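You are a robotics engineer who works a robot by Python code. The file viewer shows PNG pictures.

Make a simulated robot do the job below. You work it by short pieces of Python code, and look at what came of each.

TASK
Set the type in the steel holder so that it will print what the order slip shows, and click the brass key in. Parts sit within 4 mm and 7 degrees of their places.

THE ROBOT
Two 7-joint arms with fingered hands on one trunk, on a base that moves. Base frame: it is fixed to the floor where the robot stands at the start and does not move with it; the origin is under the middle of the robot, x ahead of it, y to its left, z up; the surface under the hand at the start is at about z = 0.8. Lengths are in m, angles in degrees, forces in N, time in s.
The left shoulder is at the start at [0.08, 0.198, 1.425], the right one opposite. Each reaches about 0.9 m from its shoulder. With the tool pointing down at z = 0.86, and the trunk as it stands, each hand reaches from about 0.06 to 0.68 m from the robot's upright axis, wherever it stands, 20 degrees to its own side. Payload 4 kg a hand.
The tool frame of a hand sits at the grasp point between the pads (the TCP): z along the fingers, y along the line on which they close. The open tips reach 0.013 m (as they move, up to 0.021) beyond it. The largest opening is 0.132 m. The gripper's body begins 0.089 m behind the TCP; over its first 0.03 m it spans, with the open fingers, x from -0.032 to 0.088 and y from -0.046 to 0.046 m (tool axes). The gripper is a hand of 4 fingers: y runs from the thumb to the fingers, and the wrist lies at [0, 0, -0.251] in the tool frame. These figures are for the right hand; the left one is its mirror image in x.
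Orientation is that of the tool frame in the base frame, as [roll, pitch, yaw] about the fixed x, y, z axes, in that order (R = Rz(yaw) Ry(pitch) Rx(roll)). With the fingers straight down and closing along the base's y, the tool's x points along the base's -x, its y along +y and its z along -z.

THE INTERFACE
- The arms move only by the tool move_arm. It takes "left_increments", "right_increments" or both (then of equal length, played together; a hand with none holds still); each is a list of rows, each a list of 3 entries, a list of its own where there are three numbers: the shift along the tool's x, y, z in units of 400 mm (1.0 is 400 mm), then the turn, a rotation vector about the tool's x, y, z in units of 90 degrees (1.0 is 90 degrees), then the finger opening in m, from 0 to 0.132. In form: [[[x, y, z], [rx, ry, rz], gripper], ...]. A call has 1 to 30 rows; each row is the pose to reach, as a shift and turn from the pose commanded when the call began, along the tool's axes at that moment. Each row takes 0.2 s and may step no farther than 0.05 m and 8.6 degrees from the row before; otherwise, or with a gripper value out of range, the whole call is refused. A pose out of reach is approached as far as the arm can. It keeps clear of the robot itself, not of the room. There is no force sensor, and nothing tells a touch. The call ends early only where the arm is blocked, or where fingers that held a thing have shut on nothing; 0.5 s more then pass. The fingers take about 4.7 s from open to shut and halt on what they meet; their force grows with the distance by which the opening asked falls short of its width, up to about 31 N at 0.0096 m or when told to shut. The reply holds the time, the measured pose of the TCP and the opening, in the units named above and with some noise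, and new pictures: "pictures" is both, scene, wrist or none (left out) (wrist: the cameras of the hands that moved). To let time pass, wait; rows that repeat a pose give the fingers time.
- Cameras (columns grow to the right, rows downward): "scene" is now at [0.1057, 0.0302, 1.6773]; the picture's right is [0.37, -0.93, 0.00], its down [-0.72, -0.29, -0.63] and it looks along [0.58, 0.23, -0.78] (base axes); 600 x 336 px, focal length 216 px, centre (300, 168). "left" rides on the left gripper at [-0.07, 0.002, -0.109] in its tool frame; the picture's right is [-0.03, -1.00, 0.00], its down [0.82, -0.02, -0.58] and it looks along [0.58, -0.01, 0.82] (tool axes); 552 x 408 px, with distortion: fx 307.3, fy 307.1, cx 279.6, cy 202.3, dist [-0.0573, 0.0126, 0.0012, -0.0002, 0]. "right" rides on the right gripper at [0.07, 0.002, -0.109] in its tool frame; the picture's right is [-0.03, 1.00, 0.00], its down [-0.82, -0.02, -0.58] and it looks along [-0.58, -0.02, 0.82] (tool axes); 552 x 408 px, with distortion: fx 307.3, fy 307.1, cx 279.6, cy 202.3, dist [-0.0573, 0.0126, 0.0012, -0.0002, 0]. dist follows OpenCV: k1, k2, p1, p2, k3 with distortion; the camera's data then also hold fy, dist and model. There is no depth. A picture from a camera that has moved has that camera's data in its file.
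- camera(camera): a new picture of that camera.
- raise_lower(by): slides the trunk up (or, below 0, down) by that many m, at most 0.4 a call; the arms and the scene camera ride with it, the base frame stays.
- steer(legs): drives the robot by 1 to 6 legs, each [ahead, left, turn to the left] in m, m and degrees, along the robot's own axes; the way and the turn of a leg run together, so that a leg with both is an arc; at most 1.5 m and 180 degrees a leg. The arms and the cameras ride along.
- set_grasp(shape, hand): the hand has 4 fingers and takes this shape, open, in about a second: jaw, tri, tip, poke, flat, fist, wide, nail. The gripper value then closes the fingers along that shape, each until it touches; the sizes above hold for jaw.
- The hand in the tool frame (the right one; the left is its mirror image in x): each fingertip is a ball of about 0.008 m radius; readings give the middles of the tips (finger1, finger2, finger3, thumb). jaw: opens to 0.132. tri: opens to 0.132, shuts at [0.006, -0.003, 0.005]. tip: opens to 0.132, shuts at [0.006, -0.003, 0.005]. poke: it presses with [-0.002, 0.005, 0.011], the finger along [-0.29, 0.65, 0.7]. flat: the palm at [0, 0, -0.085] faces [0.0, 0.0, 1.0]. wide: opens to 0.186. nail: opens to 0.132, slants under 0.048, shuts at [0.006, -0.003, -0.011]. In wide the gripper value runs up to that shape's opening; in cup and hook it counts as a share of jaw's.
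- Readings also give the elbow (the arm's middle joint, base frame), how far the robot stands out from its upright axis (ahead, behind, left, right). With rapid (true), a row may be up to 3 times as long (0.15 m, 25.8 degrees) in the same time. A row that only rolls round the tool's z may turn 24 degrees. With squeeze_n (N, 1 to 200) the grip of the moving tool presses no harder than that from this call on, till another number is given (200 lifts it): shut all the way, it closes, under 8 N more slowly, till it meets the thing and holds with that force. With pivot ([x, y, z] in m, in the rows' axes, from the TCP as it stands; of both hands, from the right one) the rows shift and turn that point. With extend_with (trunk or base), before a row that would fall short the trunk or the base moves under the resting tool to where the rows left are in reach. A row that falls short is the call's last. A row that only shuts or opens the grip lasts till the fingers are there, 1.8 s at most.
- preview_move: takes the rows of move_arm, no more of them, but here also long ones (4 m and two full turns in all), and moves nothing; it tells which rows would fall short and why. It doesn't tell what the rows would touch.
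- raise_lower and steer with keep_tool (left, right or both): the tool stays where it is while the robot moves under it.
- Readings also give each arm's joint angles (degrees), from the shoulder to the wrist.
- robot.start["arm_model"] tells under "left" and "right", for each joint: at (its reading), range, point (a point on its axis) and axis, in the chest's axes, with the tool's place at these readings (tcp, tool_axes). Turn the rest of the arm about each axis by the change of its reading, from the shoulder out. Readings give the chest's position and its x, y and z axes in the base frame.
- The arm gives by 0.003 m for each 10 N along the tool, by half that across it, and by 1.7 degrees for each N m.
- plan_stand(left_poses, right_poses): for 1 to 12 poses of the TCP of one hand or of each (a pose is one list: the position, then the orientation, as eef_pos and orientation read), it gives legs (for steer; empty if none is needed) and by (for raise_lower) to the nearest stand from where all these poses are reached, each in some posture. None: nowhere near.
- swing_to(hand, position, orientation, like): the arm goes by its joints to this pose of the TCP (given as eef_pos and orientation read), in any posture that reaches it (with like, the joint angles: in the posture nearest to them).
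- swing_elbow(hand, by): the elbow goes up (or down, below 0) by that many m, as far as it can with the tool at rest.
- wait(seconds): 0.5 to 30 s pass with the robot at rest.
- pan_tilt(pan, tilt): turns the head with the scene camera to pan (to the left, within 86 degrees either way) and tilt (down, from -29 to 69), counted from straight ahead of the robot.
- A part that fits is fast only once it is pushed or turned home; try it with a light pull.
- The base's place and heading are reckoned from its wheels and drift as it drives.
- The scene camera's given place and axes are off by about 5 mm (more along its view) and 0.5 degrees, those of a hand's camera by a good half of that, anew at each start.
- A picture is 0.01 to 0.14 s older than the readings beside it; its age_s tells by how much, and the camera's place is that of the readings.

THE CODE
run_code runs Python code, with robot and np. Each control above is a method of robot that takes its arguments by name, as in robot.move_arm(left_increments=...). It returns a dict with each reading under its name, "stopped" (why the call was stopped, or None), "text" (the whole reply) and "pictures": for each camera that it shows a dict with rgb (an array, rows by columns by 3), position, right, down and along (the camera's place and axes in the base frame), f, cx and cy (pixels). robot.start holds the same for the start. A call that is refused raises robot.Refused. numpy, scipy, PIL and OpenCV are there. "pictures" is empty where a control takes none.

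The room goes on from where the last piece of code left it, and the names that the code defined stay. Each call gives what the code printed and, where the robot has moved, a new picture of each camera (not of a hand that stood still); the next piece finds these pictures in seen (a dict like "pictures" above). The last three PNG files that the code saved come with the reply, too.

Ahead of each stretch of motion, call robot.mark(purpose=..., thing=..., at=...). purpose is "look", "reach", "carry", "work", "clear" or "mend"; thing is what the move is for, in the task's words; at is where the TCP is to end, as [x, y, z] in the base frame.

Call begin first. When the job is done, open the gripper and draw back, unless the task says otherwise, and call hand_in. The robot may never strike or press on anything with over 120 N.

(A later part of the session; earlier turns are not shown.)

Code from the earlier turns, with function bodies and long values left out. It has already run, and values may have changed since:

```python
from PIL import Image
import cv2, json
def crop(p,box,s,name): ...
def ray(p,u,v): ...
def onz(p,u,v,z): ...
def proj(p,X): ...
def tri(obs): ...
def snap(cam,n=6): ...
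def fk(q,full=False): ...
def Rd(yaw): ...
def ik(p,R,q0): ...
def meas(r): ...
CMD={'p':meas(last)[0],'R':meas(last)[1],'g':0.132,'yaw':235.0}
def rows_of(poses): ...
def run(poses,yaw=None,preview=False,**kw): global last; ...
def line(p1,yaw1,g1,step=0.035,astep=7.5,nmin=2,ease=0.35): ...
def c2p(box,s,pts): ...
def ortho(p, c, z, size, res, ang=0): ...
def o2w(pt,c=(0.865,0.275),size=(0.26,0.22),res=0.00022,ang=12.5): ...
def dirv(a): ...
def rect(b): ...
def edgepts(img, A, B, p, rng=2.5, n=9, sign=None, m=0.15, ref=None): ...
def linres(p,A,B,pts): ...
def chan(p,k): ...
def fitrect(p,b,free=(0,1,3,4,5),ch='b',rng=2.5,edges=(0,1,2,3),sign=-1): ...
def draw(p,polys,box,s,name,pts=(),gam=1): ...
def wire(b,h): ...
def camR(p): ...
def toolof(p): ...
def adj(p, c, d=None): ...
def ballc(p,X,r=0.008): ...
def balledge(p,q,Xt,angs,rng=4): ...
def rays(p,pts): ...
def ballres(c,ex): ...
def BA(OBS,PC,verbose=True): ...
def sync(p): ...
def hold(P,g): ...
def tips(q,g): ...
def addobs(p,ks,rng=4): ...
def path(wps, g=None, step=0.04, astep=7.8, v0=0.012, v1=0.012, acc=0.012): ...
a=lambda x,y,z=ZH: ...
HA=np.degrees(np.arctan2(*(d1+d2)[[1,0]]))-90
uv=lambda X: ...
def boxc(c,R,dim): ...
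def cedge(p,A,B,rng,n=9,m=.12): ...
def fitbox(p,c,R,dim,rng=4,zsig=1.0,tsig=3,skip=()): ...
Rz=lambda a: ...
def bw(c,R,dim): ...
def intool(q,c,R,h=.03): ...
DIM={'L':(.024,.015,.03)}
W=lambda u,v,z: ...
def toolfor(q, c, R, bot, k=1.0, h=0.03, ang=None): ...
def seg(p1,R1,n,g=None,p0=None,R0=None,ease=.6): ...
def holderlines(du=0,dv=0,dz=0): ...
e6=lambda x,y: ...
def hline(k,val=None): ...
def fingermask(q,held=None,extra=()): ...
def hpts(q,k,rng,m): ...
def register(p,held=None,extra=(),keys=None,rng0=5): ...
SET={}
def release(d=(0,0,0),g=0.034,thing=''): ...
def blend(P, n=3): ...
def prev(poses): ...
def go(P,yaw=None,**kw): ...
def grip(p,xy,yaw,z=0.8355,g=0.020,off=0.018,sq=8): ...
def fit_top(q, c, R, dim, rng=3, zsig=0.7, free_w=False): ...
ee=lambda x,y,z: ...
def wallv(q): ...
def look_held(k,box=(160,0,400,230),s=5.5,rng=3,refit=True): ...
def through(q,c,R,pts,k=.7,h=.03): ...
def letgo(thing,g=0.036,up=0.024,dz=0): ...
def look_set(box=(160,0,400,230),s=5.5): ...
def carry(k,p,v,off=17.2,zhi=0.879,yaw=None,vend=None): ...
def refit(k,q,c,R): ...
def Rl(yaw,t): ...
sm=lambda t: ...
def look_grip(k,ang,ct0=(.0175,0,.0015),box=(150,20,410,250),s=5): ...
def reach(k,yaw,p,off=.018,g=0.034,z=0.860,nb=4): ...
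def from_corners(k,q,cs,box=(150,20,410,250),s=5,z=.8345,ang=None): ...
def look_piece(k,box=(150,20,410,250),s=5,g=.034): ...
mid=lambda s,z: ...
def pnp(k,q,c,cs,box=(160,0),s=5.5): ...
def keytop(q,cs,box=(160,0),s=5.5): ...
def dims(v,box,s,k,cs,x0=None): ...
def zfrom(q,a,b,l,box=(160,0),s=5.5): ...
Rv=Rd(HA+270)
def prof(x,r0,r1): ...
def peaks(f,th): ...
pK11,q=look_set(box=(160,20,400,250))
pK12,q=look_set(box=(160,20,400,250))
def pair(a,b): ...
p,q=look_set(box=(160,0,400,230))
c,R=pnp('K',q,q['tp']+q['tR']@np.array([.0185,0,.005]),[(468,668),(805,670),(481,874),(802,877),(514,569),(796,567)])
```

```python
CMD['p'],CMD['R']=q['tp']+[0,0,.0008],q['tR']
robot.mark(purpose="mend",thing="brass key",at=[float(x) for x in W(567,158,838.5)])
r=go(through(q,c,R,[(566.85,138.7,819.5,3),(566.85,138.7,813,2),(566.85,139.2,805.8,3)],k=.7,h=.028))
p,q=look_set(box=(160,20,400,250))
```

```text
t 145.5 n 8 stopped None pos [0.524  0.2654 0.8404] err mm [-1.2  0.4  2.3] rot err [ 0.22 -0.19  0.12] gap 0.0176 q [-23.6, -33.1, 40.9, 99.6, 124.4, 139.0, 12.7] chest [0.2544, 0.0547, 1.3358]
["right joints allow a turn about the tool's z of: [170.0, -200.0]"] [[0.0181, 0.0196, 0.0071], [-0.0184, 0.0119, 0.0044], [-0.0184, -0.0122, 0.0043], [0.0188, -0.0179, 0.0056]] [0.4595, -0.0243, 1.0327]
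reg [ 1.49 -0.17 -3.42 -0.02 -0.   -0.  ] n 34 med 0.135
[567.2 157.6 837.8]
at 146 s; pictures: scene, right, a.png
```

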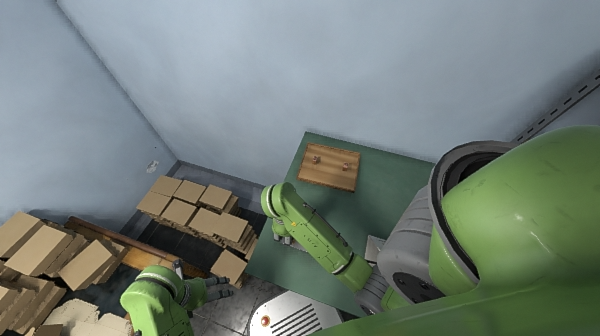

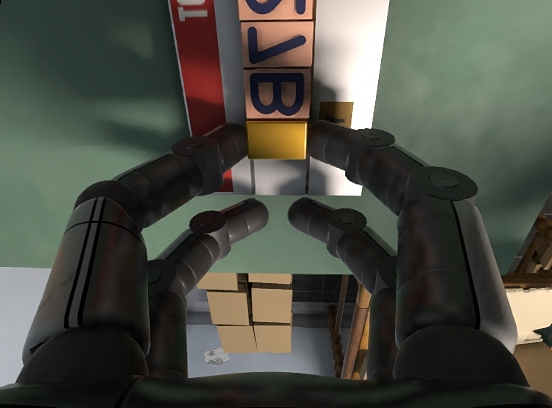

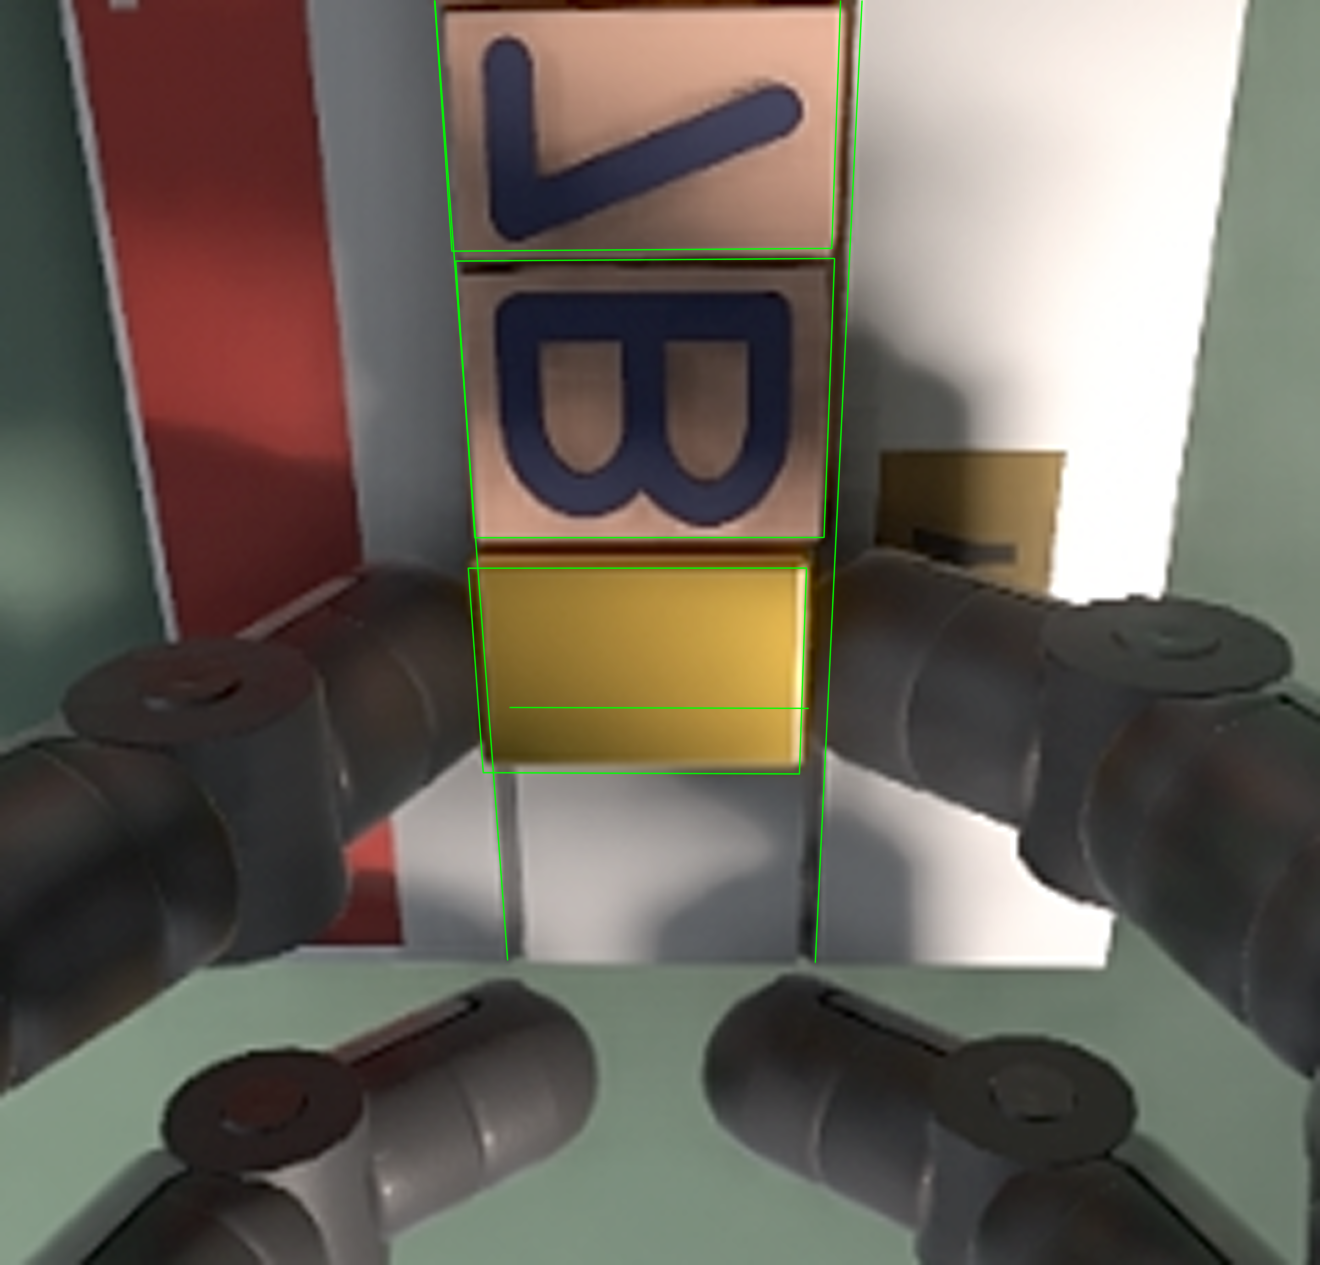

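```python
robot.mark(purpose="work",thing="brass key",at=[float(x) for x in W(567.4,157.5,848)])
p0,R0=CMD['p'],CMD['R']; t0=W(567.3,157.3,855)
r=go([(p0,R0,0.029)]+seg(t0,Rv,3,g=0.029)+[(t0,Rv,0.0)],HA+270,squeeze_n=20)
pK13,q=look_set(box=(160,20,400,250))
d=W(567.8,158.0,855)-q['tp']; d[2]=np.clip(d[2],-.0015,.0015); print(uv(d)); assert np.linalg.norm(d)<.004
r=go([(t0+d+[0,0,(z-855)/1000],Rv,0.0) for z in(851,847,843.5,840,837.5,835)])
pK14,q=look_set(box=(160,20,400,250)); pair(pK13,pK14)
```

```text
t 149.0 n 5 stopped None pos [0.5248 0.2652 0.8564] err mm [-0.8  0.1  1.4] rot err [-0.1  -0.02 -0.27] gap 0.0 q [-21.4, -34.8, 43.5, 101.2, 124.5, 142.1, 9.8] chest [0.2545, 0.0546, 1.3358]
["right joints allow a turn about the tool's z of: [170.0, -200.0]"] [[0.0175, 0.0055, 0.0051], [-0.0186, 0.0063, 0.005], [-0.0176, -0.0059, 0.0047], [0.0188, -0.0061, 0.0052]] [0.4533, -0.0255, 1.0373]
reg [ 0.86 -0.86 -0.92 -0.02  0.   -0.01] n 45 med 0.175
[567.5 156.6 854.8]
[0.3 1.4 0.2]
t 150.4 n 6 stopped None pos [0.5248 0.2671 0.8523] err mm [-0.9  0.6 17.1] rot err [-0.14 -0.84 -0.36] gap 0.0 q [-21.9, -33.3, 42.1, 100.4, 124.7, 140.9, 11.1] chest [0.2519, 0.0531, 1.3367]
["right joints allow a turn about the tool's z of: [160.0, -200.0]"] [[0.0185, 0.0056, 0.0037], [-0.0189, 0.005, 0.0045], [-0.018, -0.0045, 0.0047], [0.0187, -0.0059, 0.0043]] [0.453, -0.0217, 1.0368]
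reg [ 0.81 -0.43 -2.41 -0.02  0.   -0.01] n 42 med 0.145
[567.5 158.6 850.3]
[(106.6, 15), (110.1, 14), (112.1, 15), (161.4, 18)] key []
[(109.4, 18), (111.1, 23)] key []
at 150 s; pictures: scene, right, a.png, b.png
```

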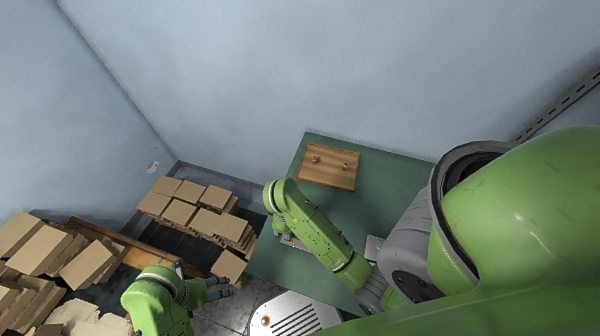

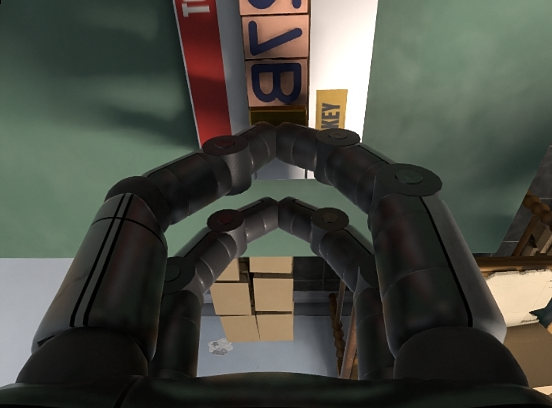

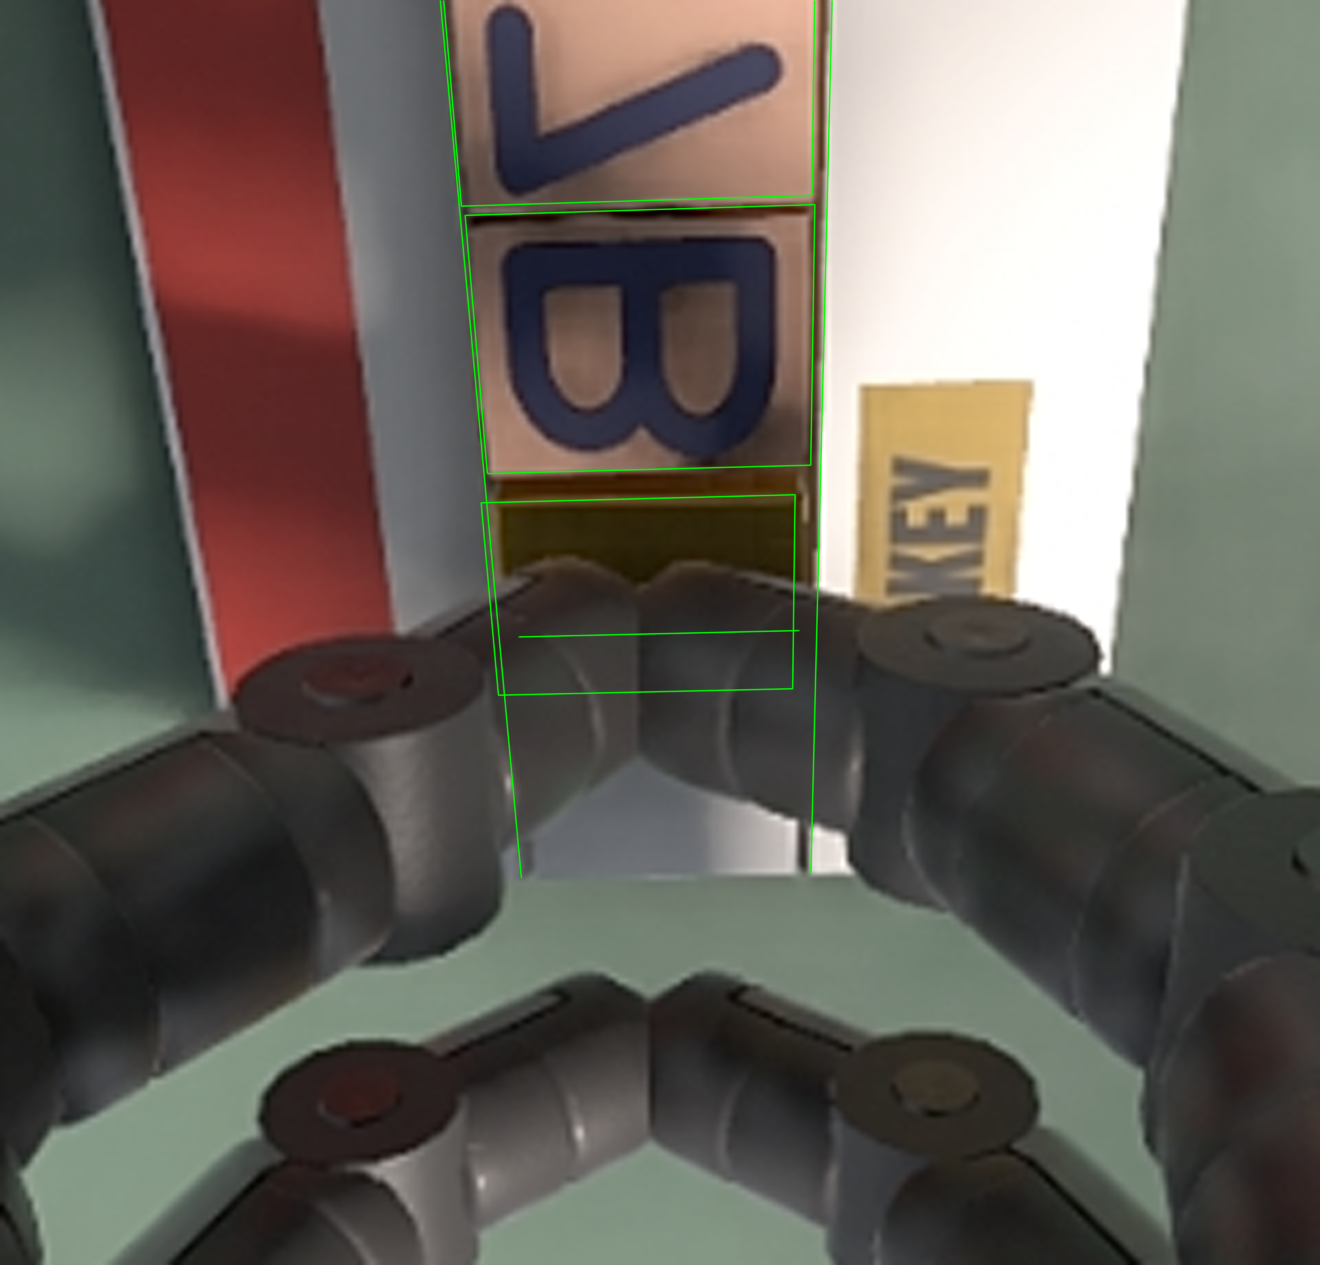

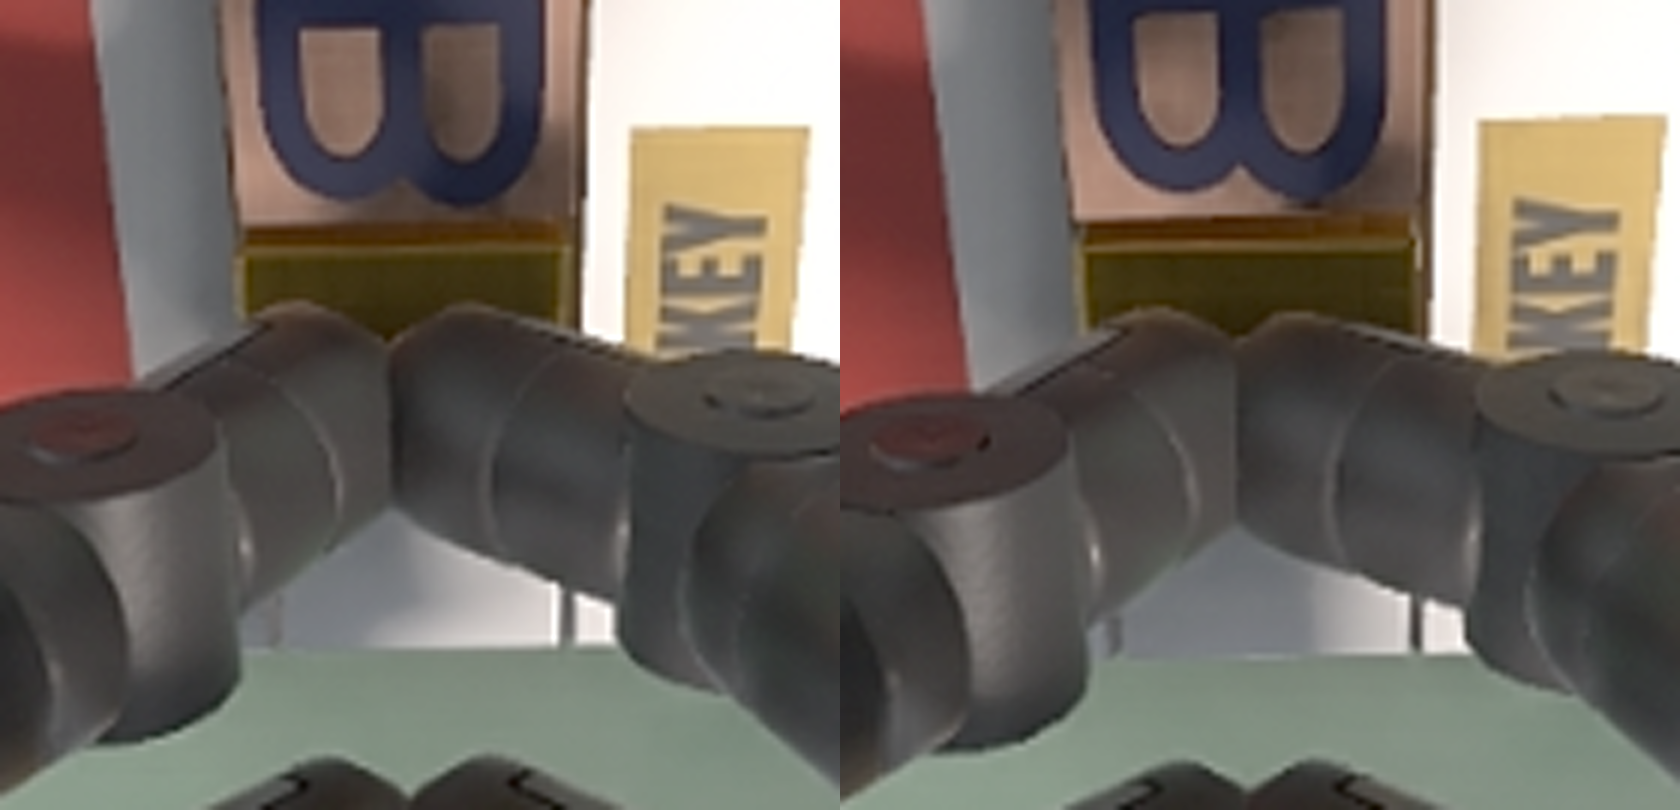

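```python
r=go([(W(567.2,158.4,z),Rv,0.0) for z in(842,849,854)]+[(W(566.7,158.2,854),Rv,0.031)]*2+[(W(566.7,158.2,z),Rv,0.031) for z in(849,842,837)])
p,q=look_set(box=(160,20,400,250))
d=W(566.9,157.8,836.3)-q['tp']; print(uv(d)); assert np.linalg.norm(d)<.003
t1=CMD['p']+d
r=go([(t1,Rv,0.031),(t1,Rv,0.021)],squeeze_n=6)
pK15,q=look_set(box=(160,20,400,250))
r=go([(t1+[0,0,z],Rv,0.021) for z in(.0011,.0022,.0033)])
pK16,q=look_set(box=(160,20,400,250)); pair(pK15,pK16)
```

```text
t 152.9 n 8 stopped None pos [0.5238 0.2661 0.8385] err mm [-1.1  0.2  1.5] rot err [-0.12  0.08 -0.17] gap 0.0316 q [-21.7, -32.8, 39.3, 101.2, 127.7, 137.6, 13.3] chest [0.2551, 0.0562, 1.336]
["right joints allow a turn about the tool's z of: [160.0, -200.0]"] [[0.0184, 0.0234, 0.0048], [-0.0173, 0.0238, 0.0048], [-0.0179, -0.0223, 0.0048], [0.0189, -0.0243, 0.0055]] [0.4542, -0.0281, 1.0325]
reg [ 1.57  0.26 -3.06 -0.68  0.01 -0.05] n 39 med 0.115
[566.8 158.4 836.1]
[ 0.1 -0.6  0.2]
t 154.2 n 2 stopped None pos [0.5233 0.2662 0.8385] err mm [-1.8  0.9  1.3] rot err [-0.02  0.1  -0.17] gap 0.021 q [-21.5, -32.9, 39.2, 101.3, 127.9, 137.5, 13.3] chest [0.2548, 0.0561, 1.336]
["right joints allow a turn about the tool's z of: [160.0, -200.0]"] [[0.0183, 0.0181, 0.005], [-0.0172, 0.0091, 0.0016], [-0.0187, -0.0095, 0.0017], [0.0175, -0.0179, 0.0049]] [0.4542, -0.0281, 1.0325]
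reg [ 1.47  0.34 -2.43 -0.01 -0.01 -0.01] n 40 med 0.115
[566.9 157.4 836.4]
t 155.3 n 3 stopped None pos [0.5239 0.2654 0.8419] err mm [-1.2  0.1  1.4] rot err [-0.02  0.1  -0.17] gap 0.0205 q [-21.6, -33.2, 39.9, 101.4, 127.2, 138.4, 12.7] chest [0.255, 0.0562, 1.336]
["right joints allow a turn about the tool's z of: [170.0, -200.0]"] [[0.0183, 0.0181, 0.005], [-0.0184, 0.011, 0.0028], [-0.019, -0.0117, 0.0034], [0.0185, -0.0178, 0.0041]] [0.4551, -0.0285, 1.0307]
reg [ 1.45 -0.48 -2.31 -0.03  0.01 -0.03] n 42 med 0.2
[566.6 157.5 839.8]
[(107.3, 16), (116.5, 49), (119.8, 113), (123.2, 34), (125.6, 53), (161.0, 19)] key [(246.2, 74), (304.1, 97), (305.6, 260)]
[(113.1, 53), (116.6, 94), (120.0, 40), (122.3, 40), (156.9, 48)] key [(246.4, 81), (302.6, 54), (304.6, 224)]
at 155 s; pictures: scene, right, a.png, b.png
```

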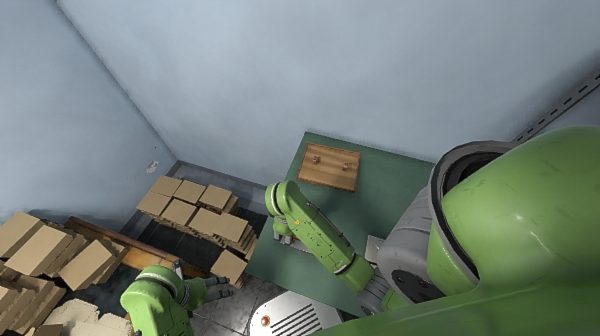

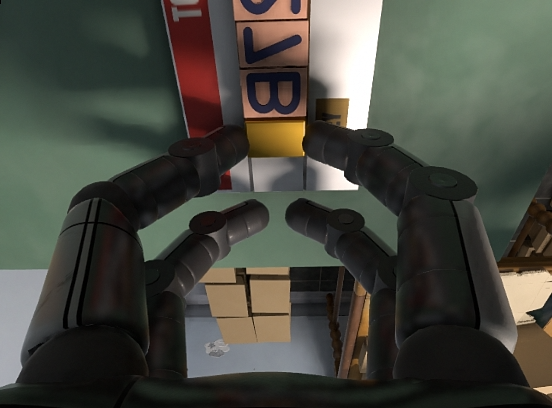

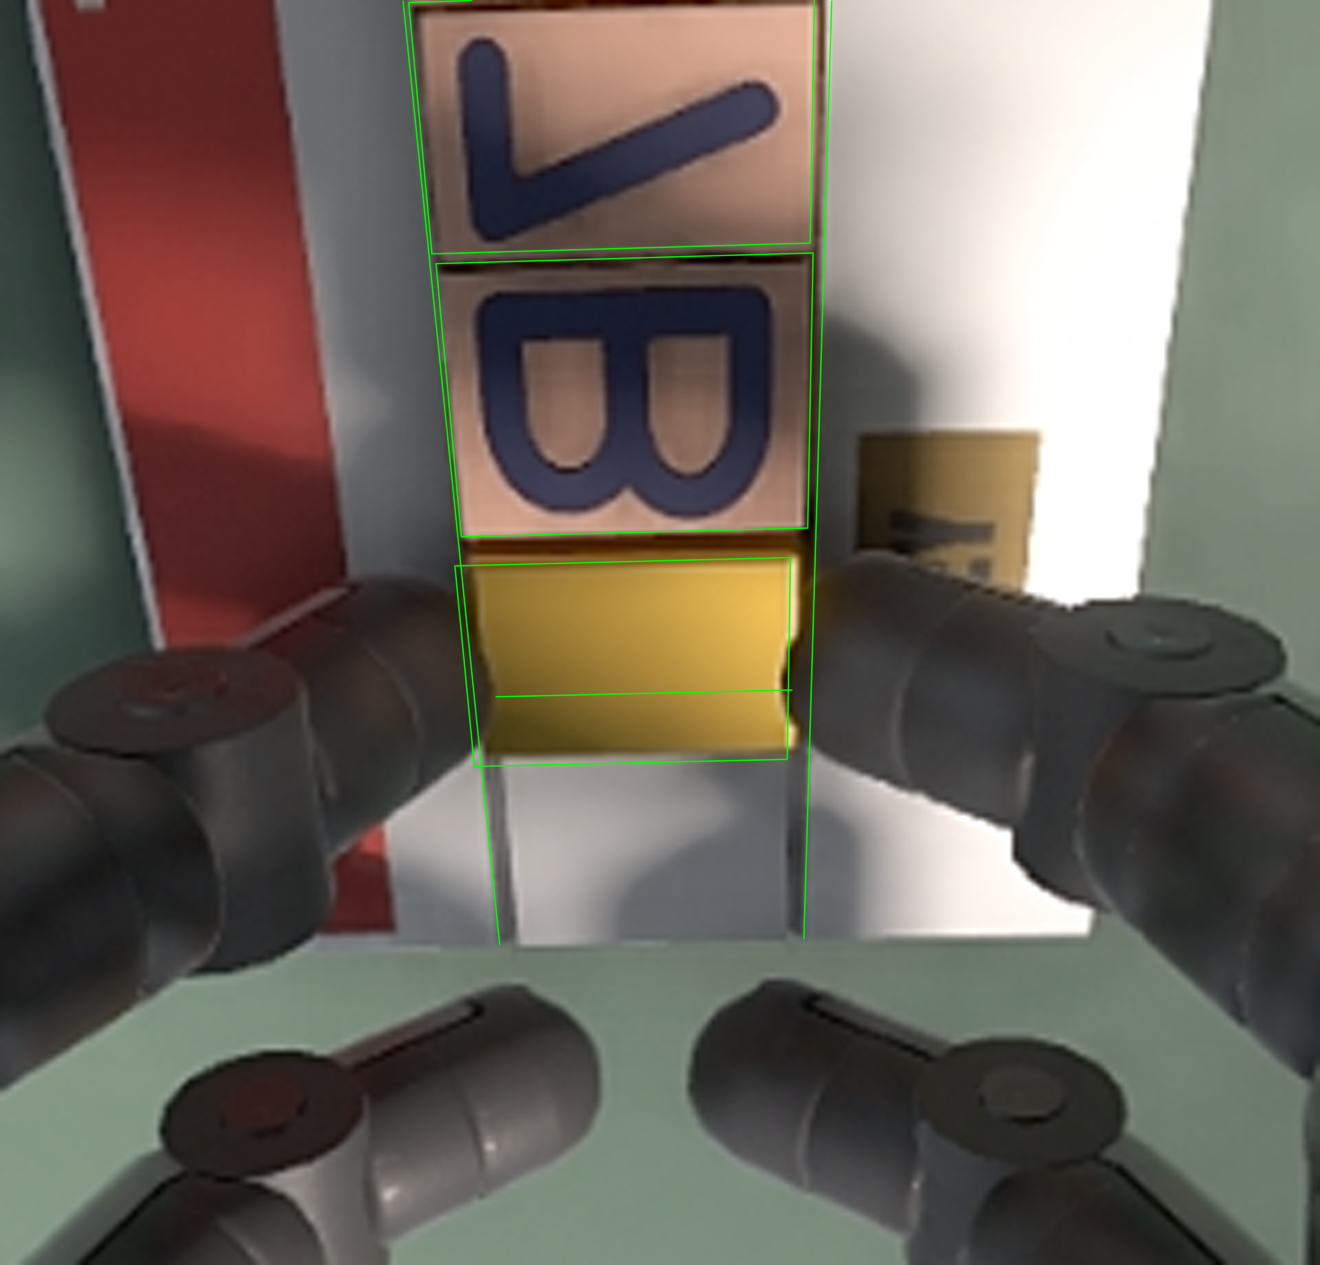

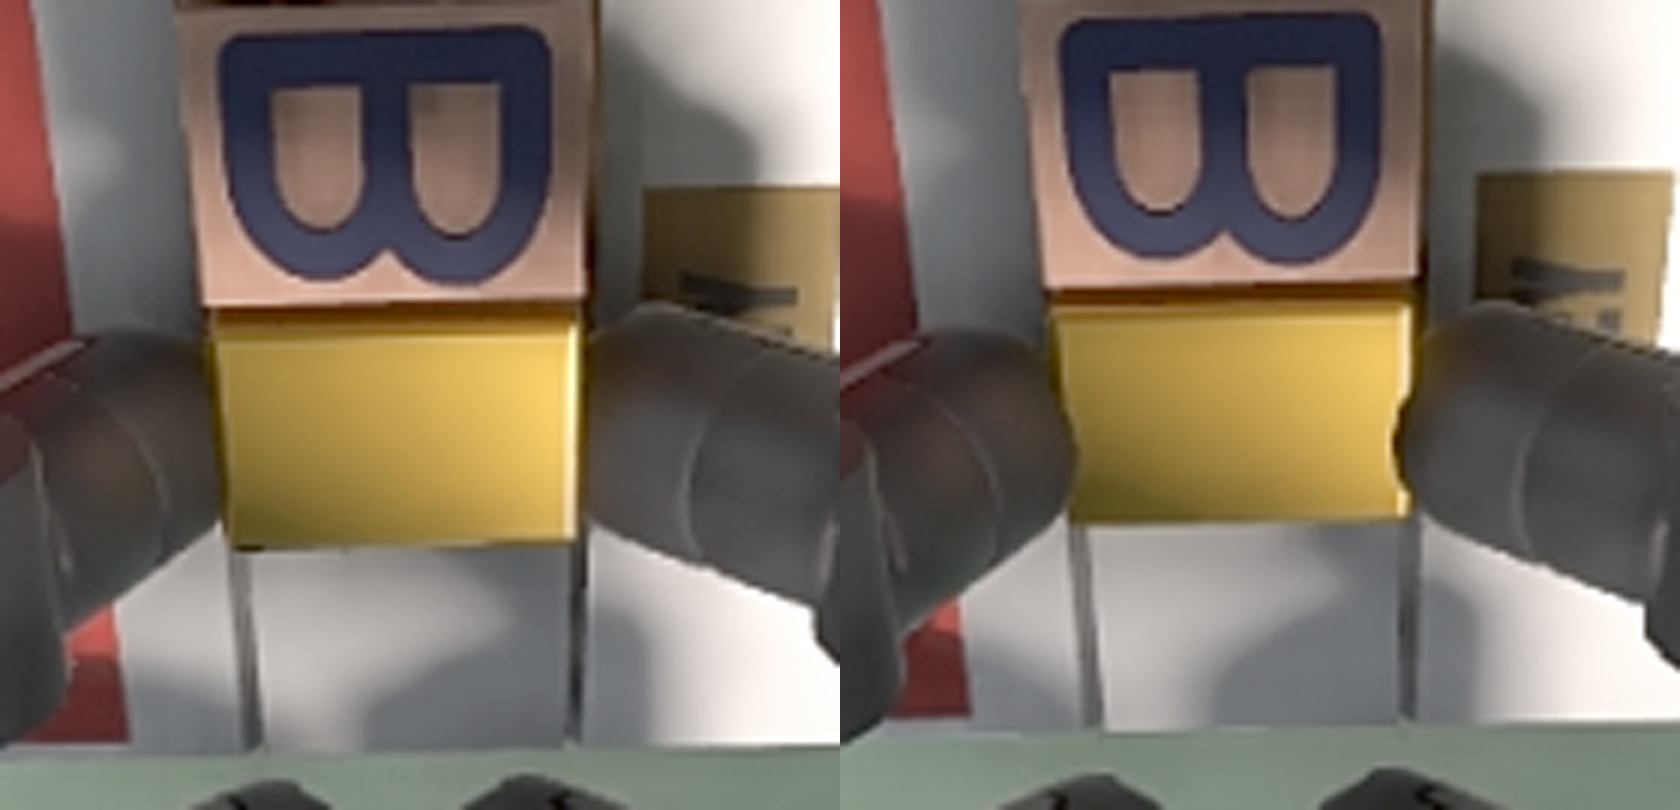

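```python
p0=CMD['p']; tgt=W(570,82,920)
robot.mark(purpose="clear",thing="brass key",at=[float(x) for x in tgt])
P=[(p0,Rv,0.036)]+path([(*(p0+[0,0,.028]),HA+270),(*(p0*.6+tgt*.4)[:2],.895,HA+270),(*tgt,HA+270)],g=0.07,v0=.005,v1=.01,acc=.005,step=.025)
r=go(P,HA+270)
SET['K']=(W(566.85,139.3,833.5),Rz(HA))
p,q=look_set(box=(180,0,380,230),s=5.5); pF=p
im=ortho(q,W(566.85,87,0)[:2],.836,(.18,.09),.00013,HA)
Image.fromarray(np.vstack([im,im[:,::-1]])).save('b.png')
for j in SET:
    cj,Rj,dm=fit_top(q,*SET[j],DIM[j],rng=2,zsig=.1); print(j,uv(cj),round(intool(q,cj,Rj)[2][2]-HA,1))
sF=snap('scene'); crop(sF,(240,120,420,290),6,'c.png')
```

```text
t 158.6 n 10 stopped None pos [0.5409 0.1914 0.921 ] err mm [-2.1 -0.4  1. ] rot err [ 0.12 -0.08 -0.07] gap 0.0695 q [-11.6, -56.6, 60.0, 110.7, 117.3, 151.1, -7.3] chest [0.2546, 0.0547, 1.3379]
["right joints allow a turn about the tool's z of: [190.0, -170.0]"] [[0.0188, 0.0424, 0.0045], [-0.0178, 0.043, 0.0049], [-0.0185, -0.0424, 0.0048], [0.0183, -0.0426, 0.0054]] [0.4238, -0.0822, 1.0802]
reg [ 0.64 -2.03 -0.65  0.    0.01  0.03] n 133 med 0.145
[568.9  79.4 920.9]
L [566.1  35.2 836. ] -0.2
O [566.7  52.3 836. ] 1.2
T [566.4  70.8 836. ] -1.6
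2 [566.4  87.7 836. ] -4.0
7 [566.  102.6 836. ] -2.4
B [566.2 119.1 836. ] 1.1
K [567.5 138.6 833.5] 1.6
at 159 s; pictures: scene, right, a.png, b.png, c.png
```

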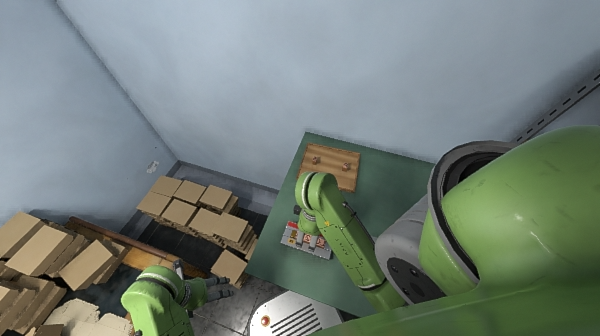

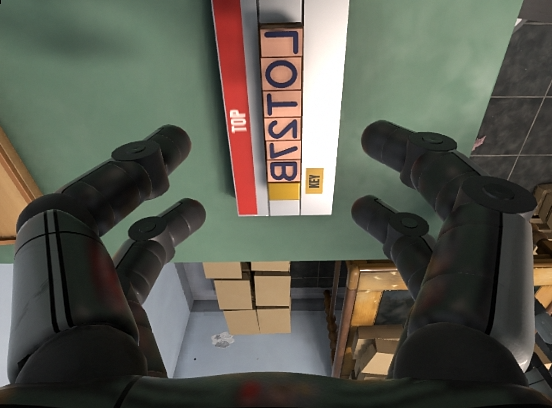

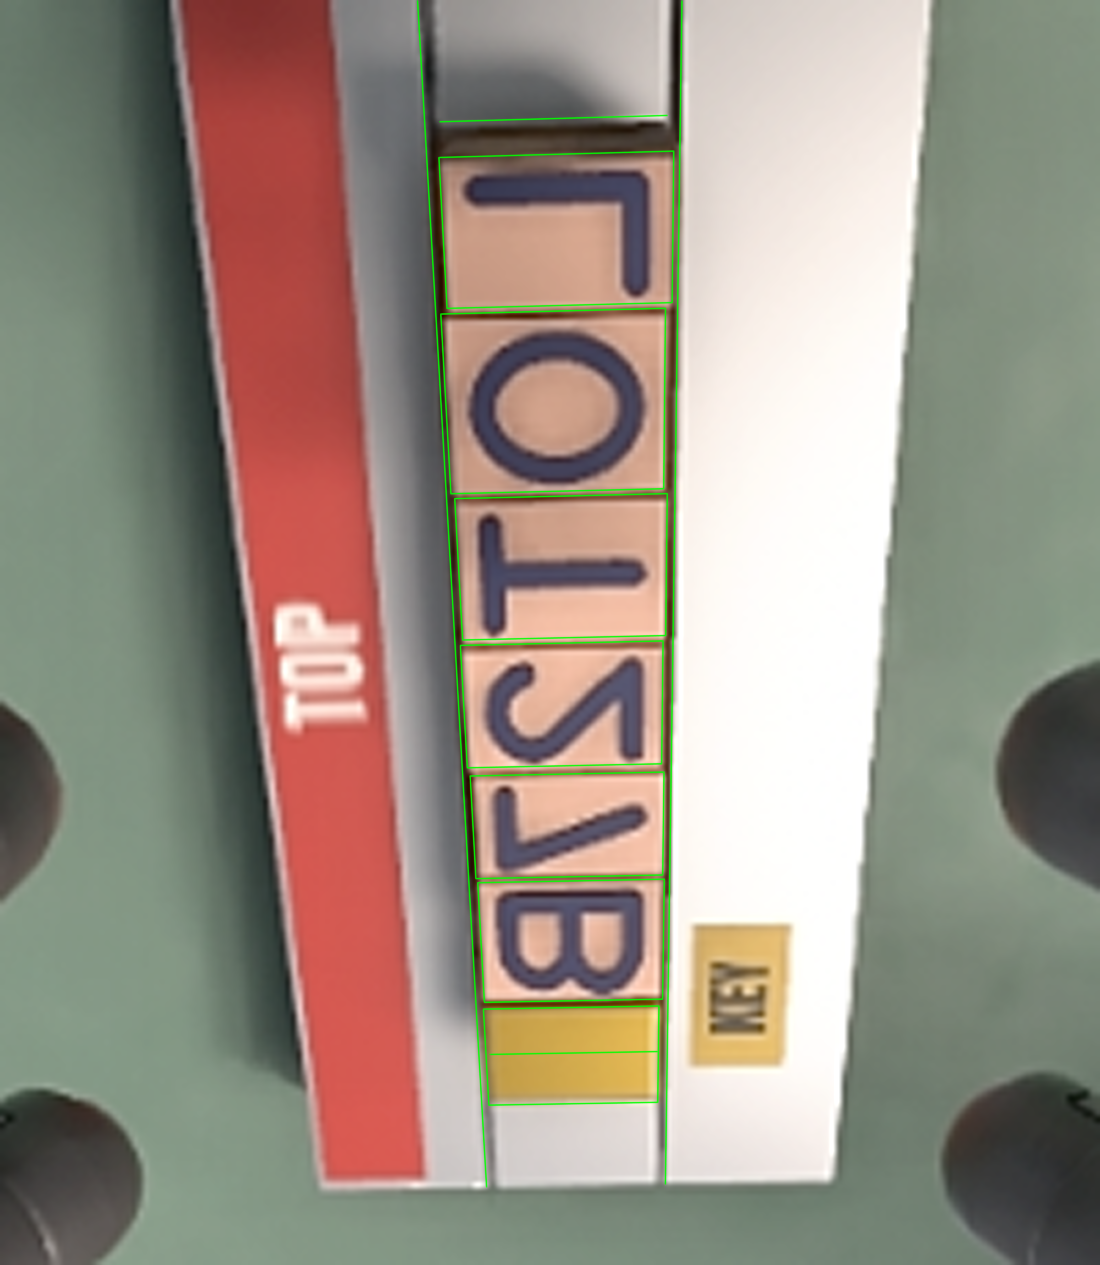

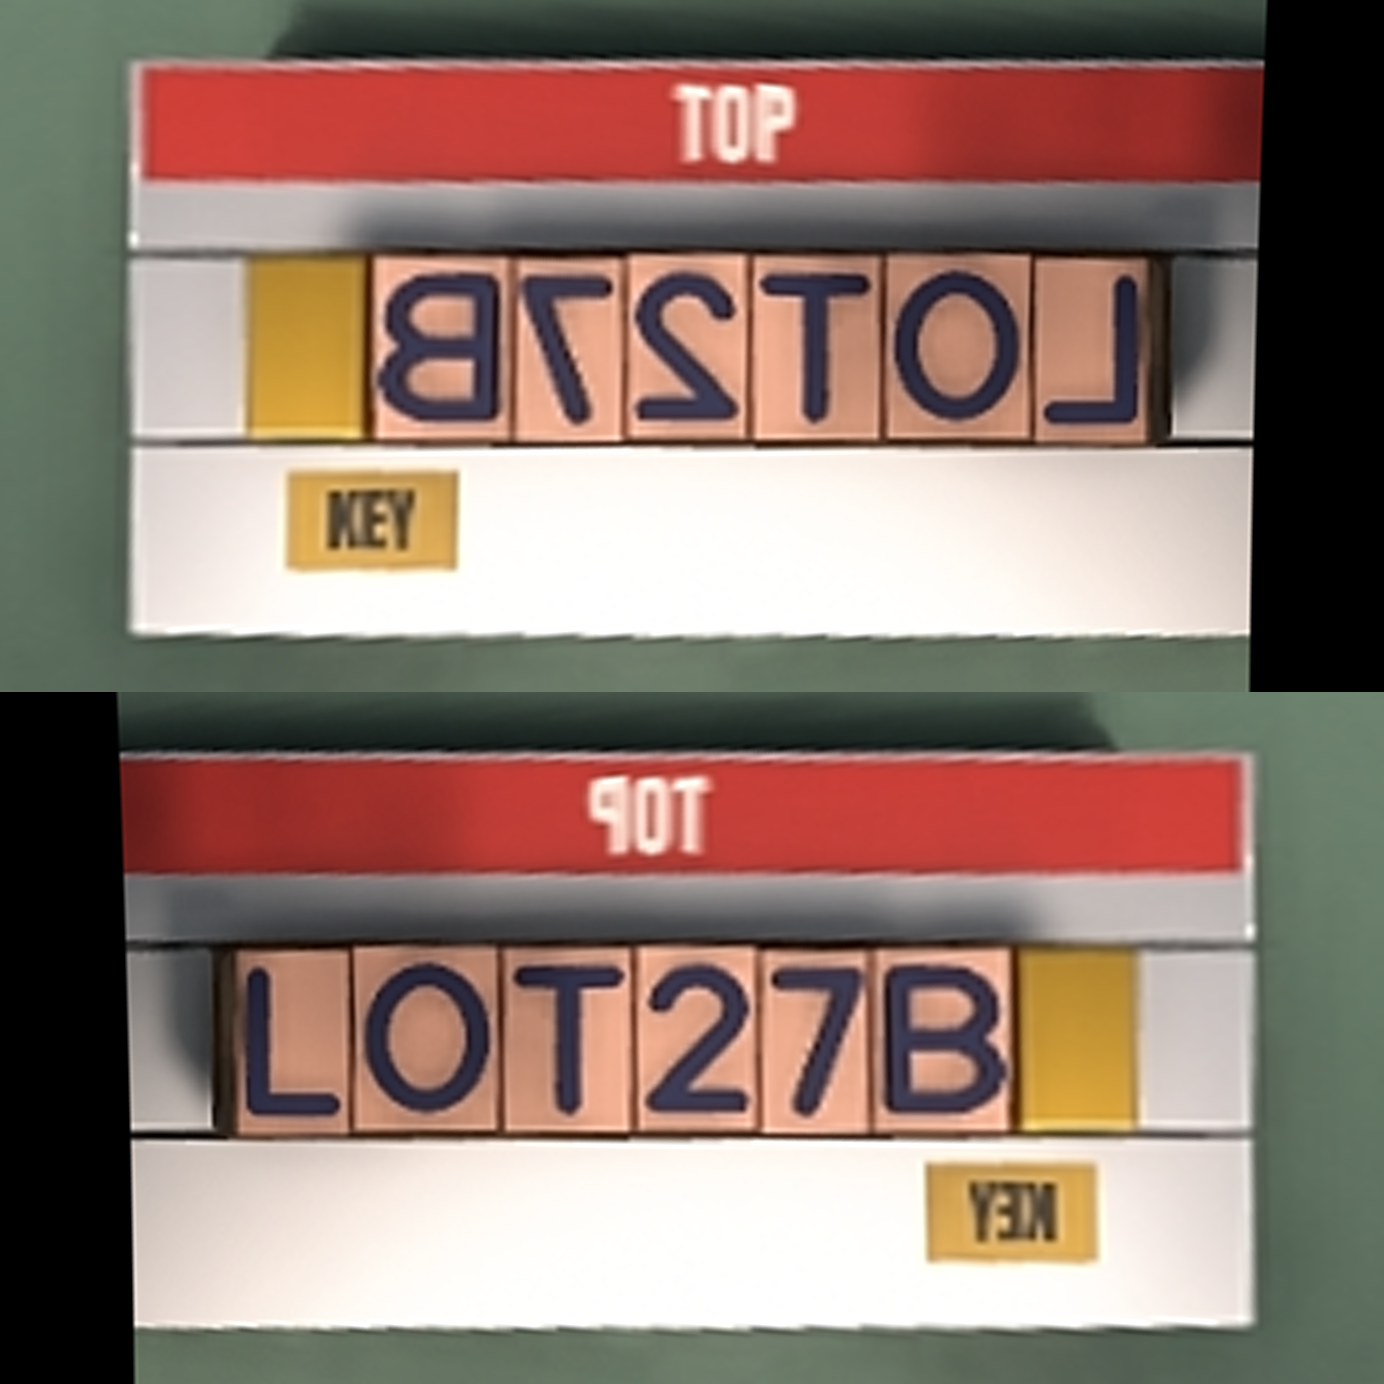

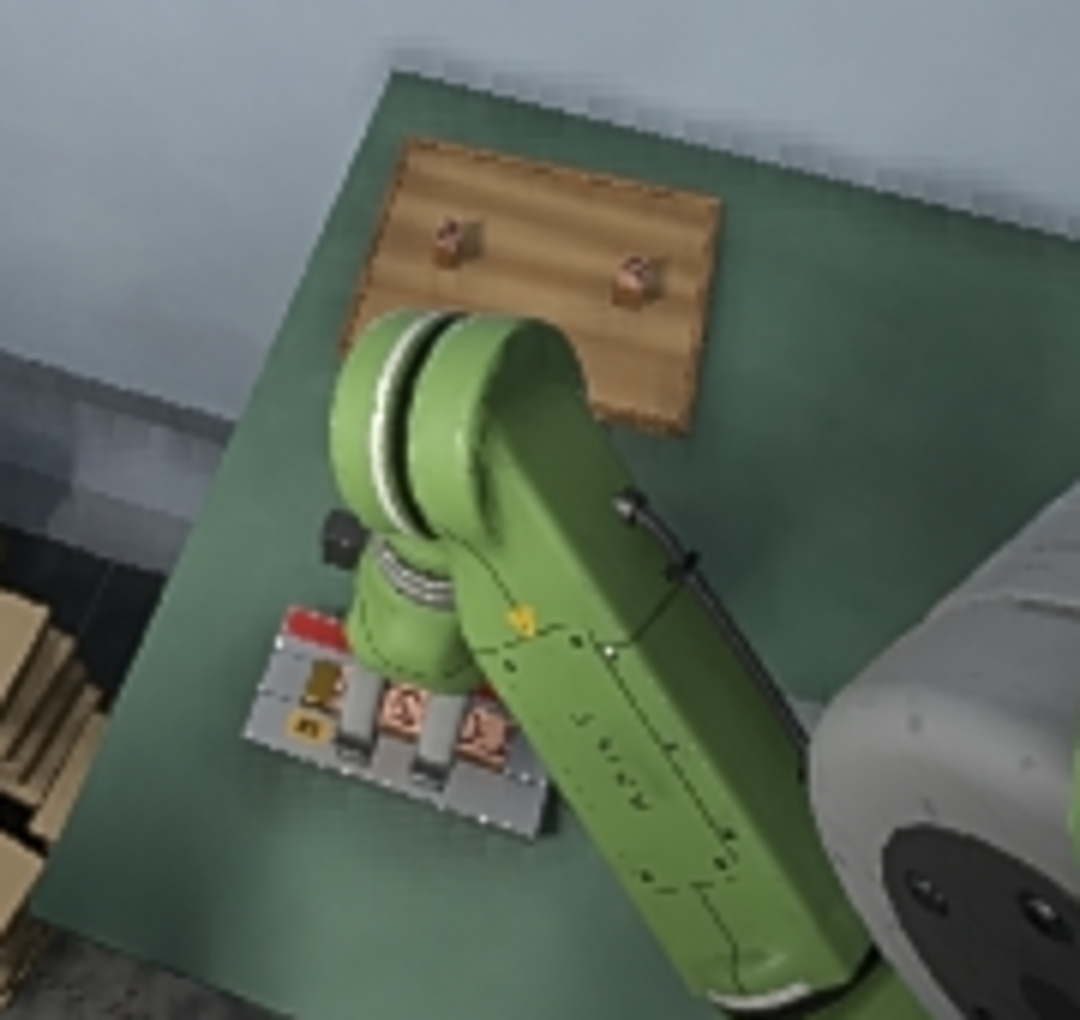

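Request:
hand_in()

```text
Handed in.
```

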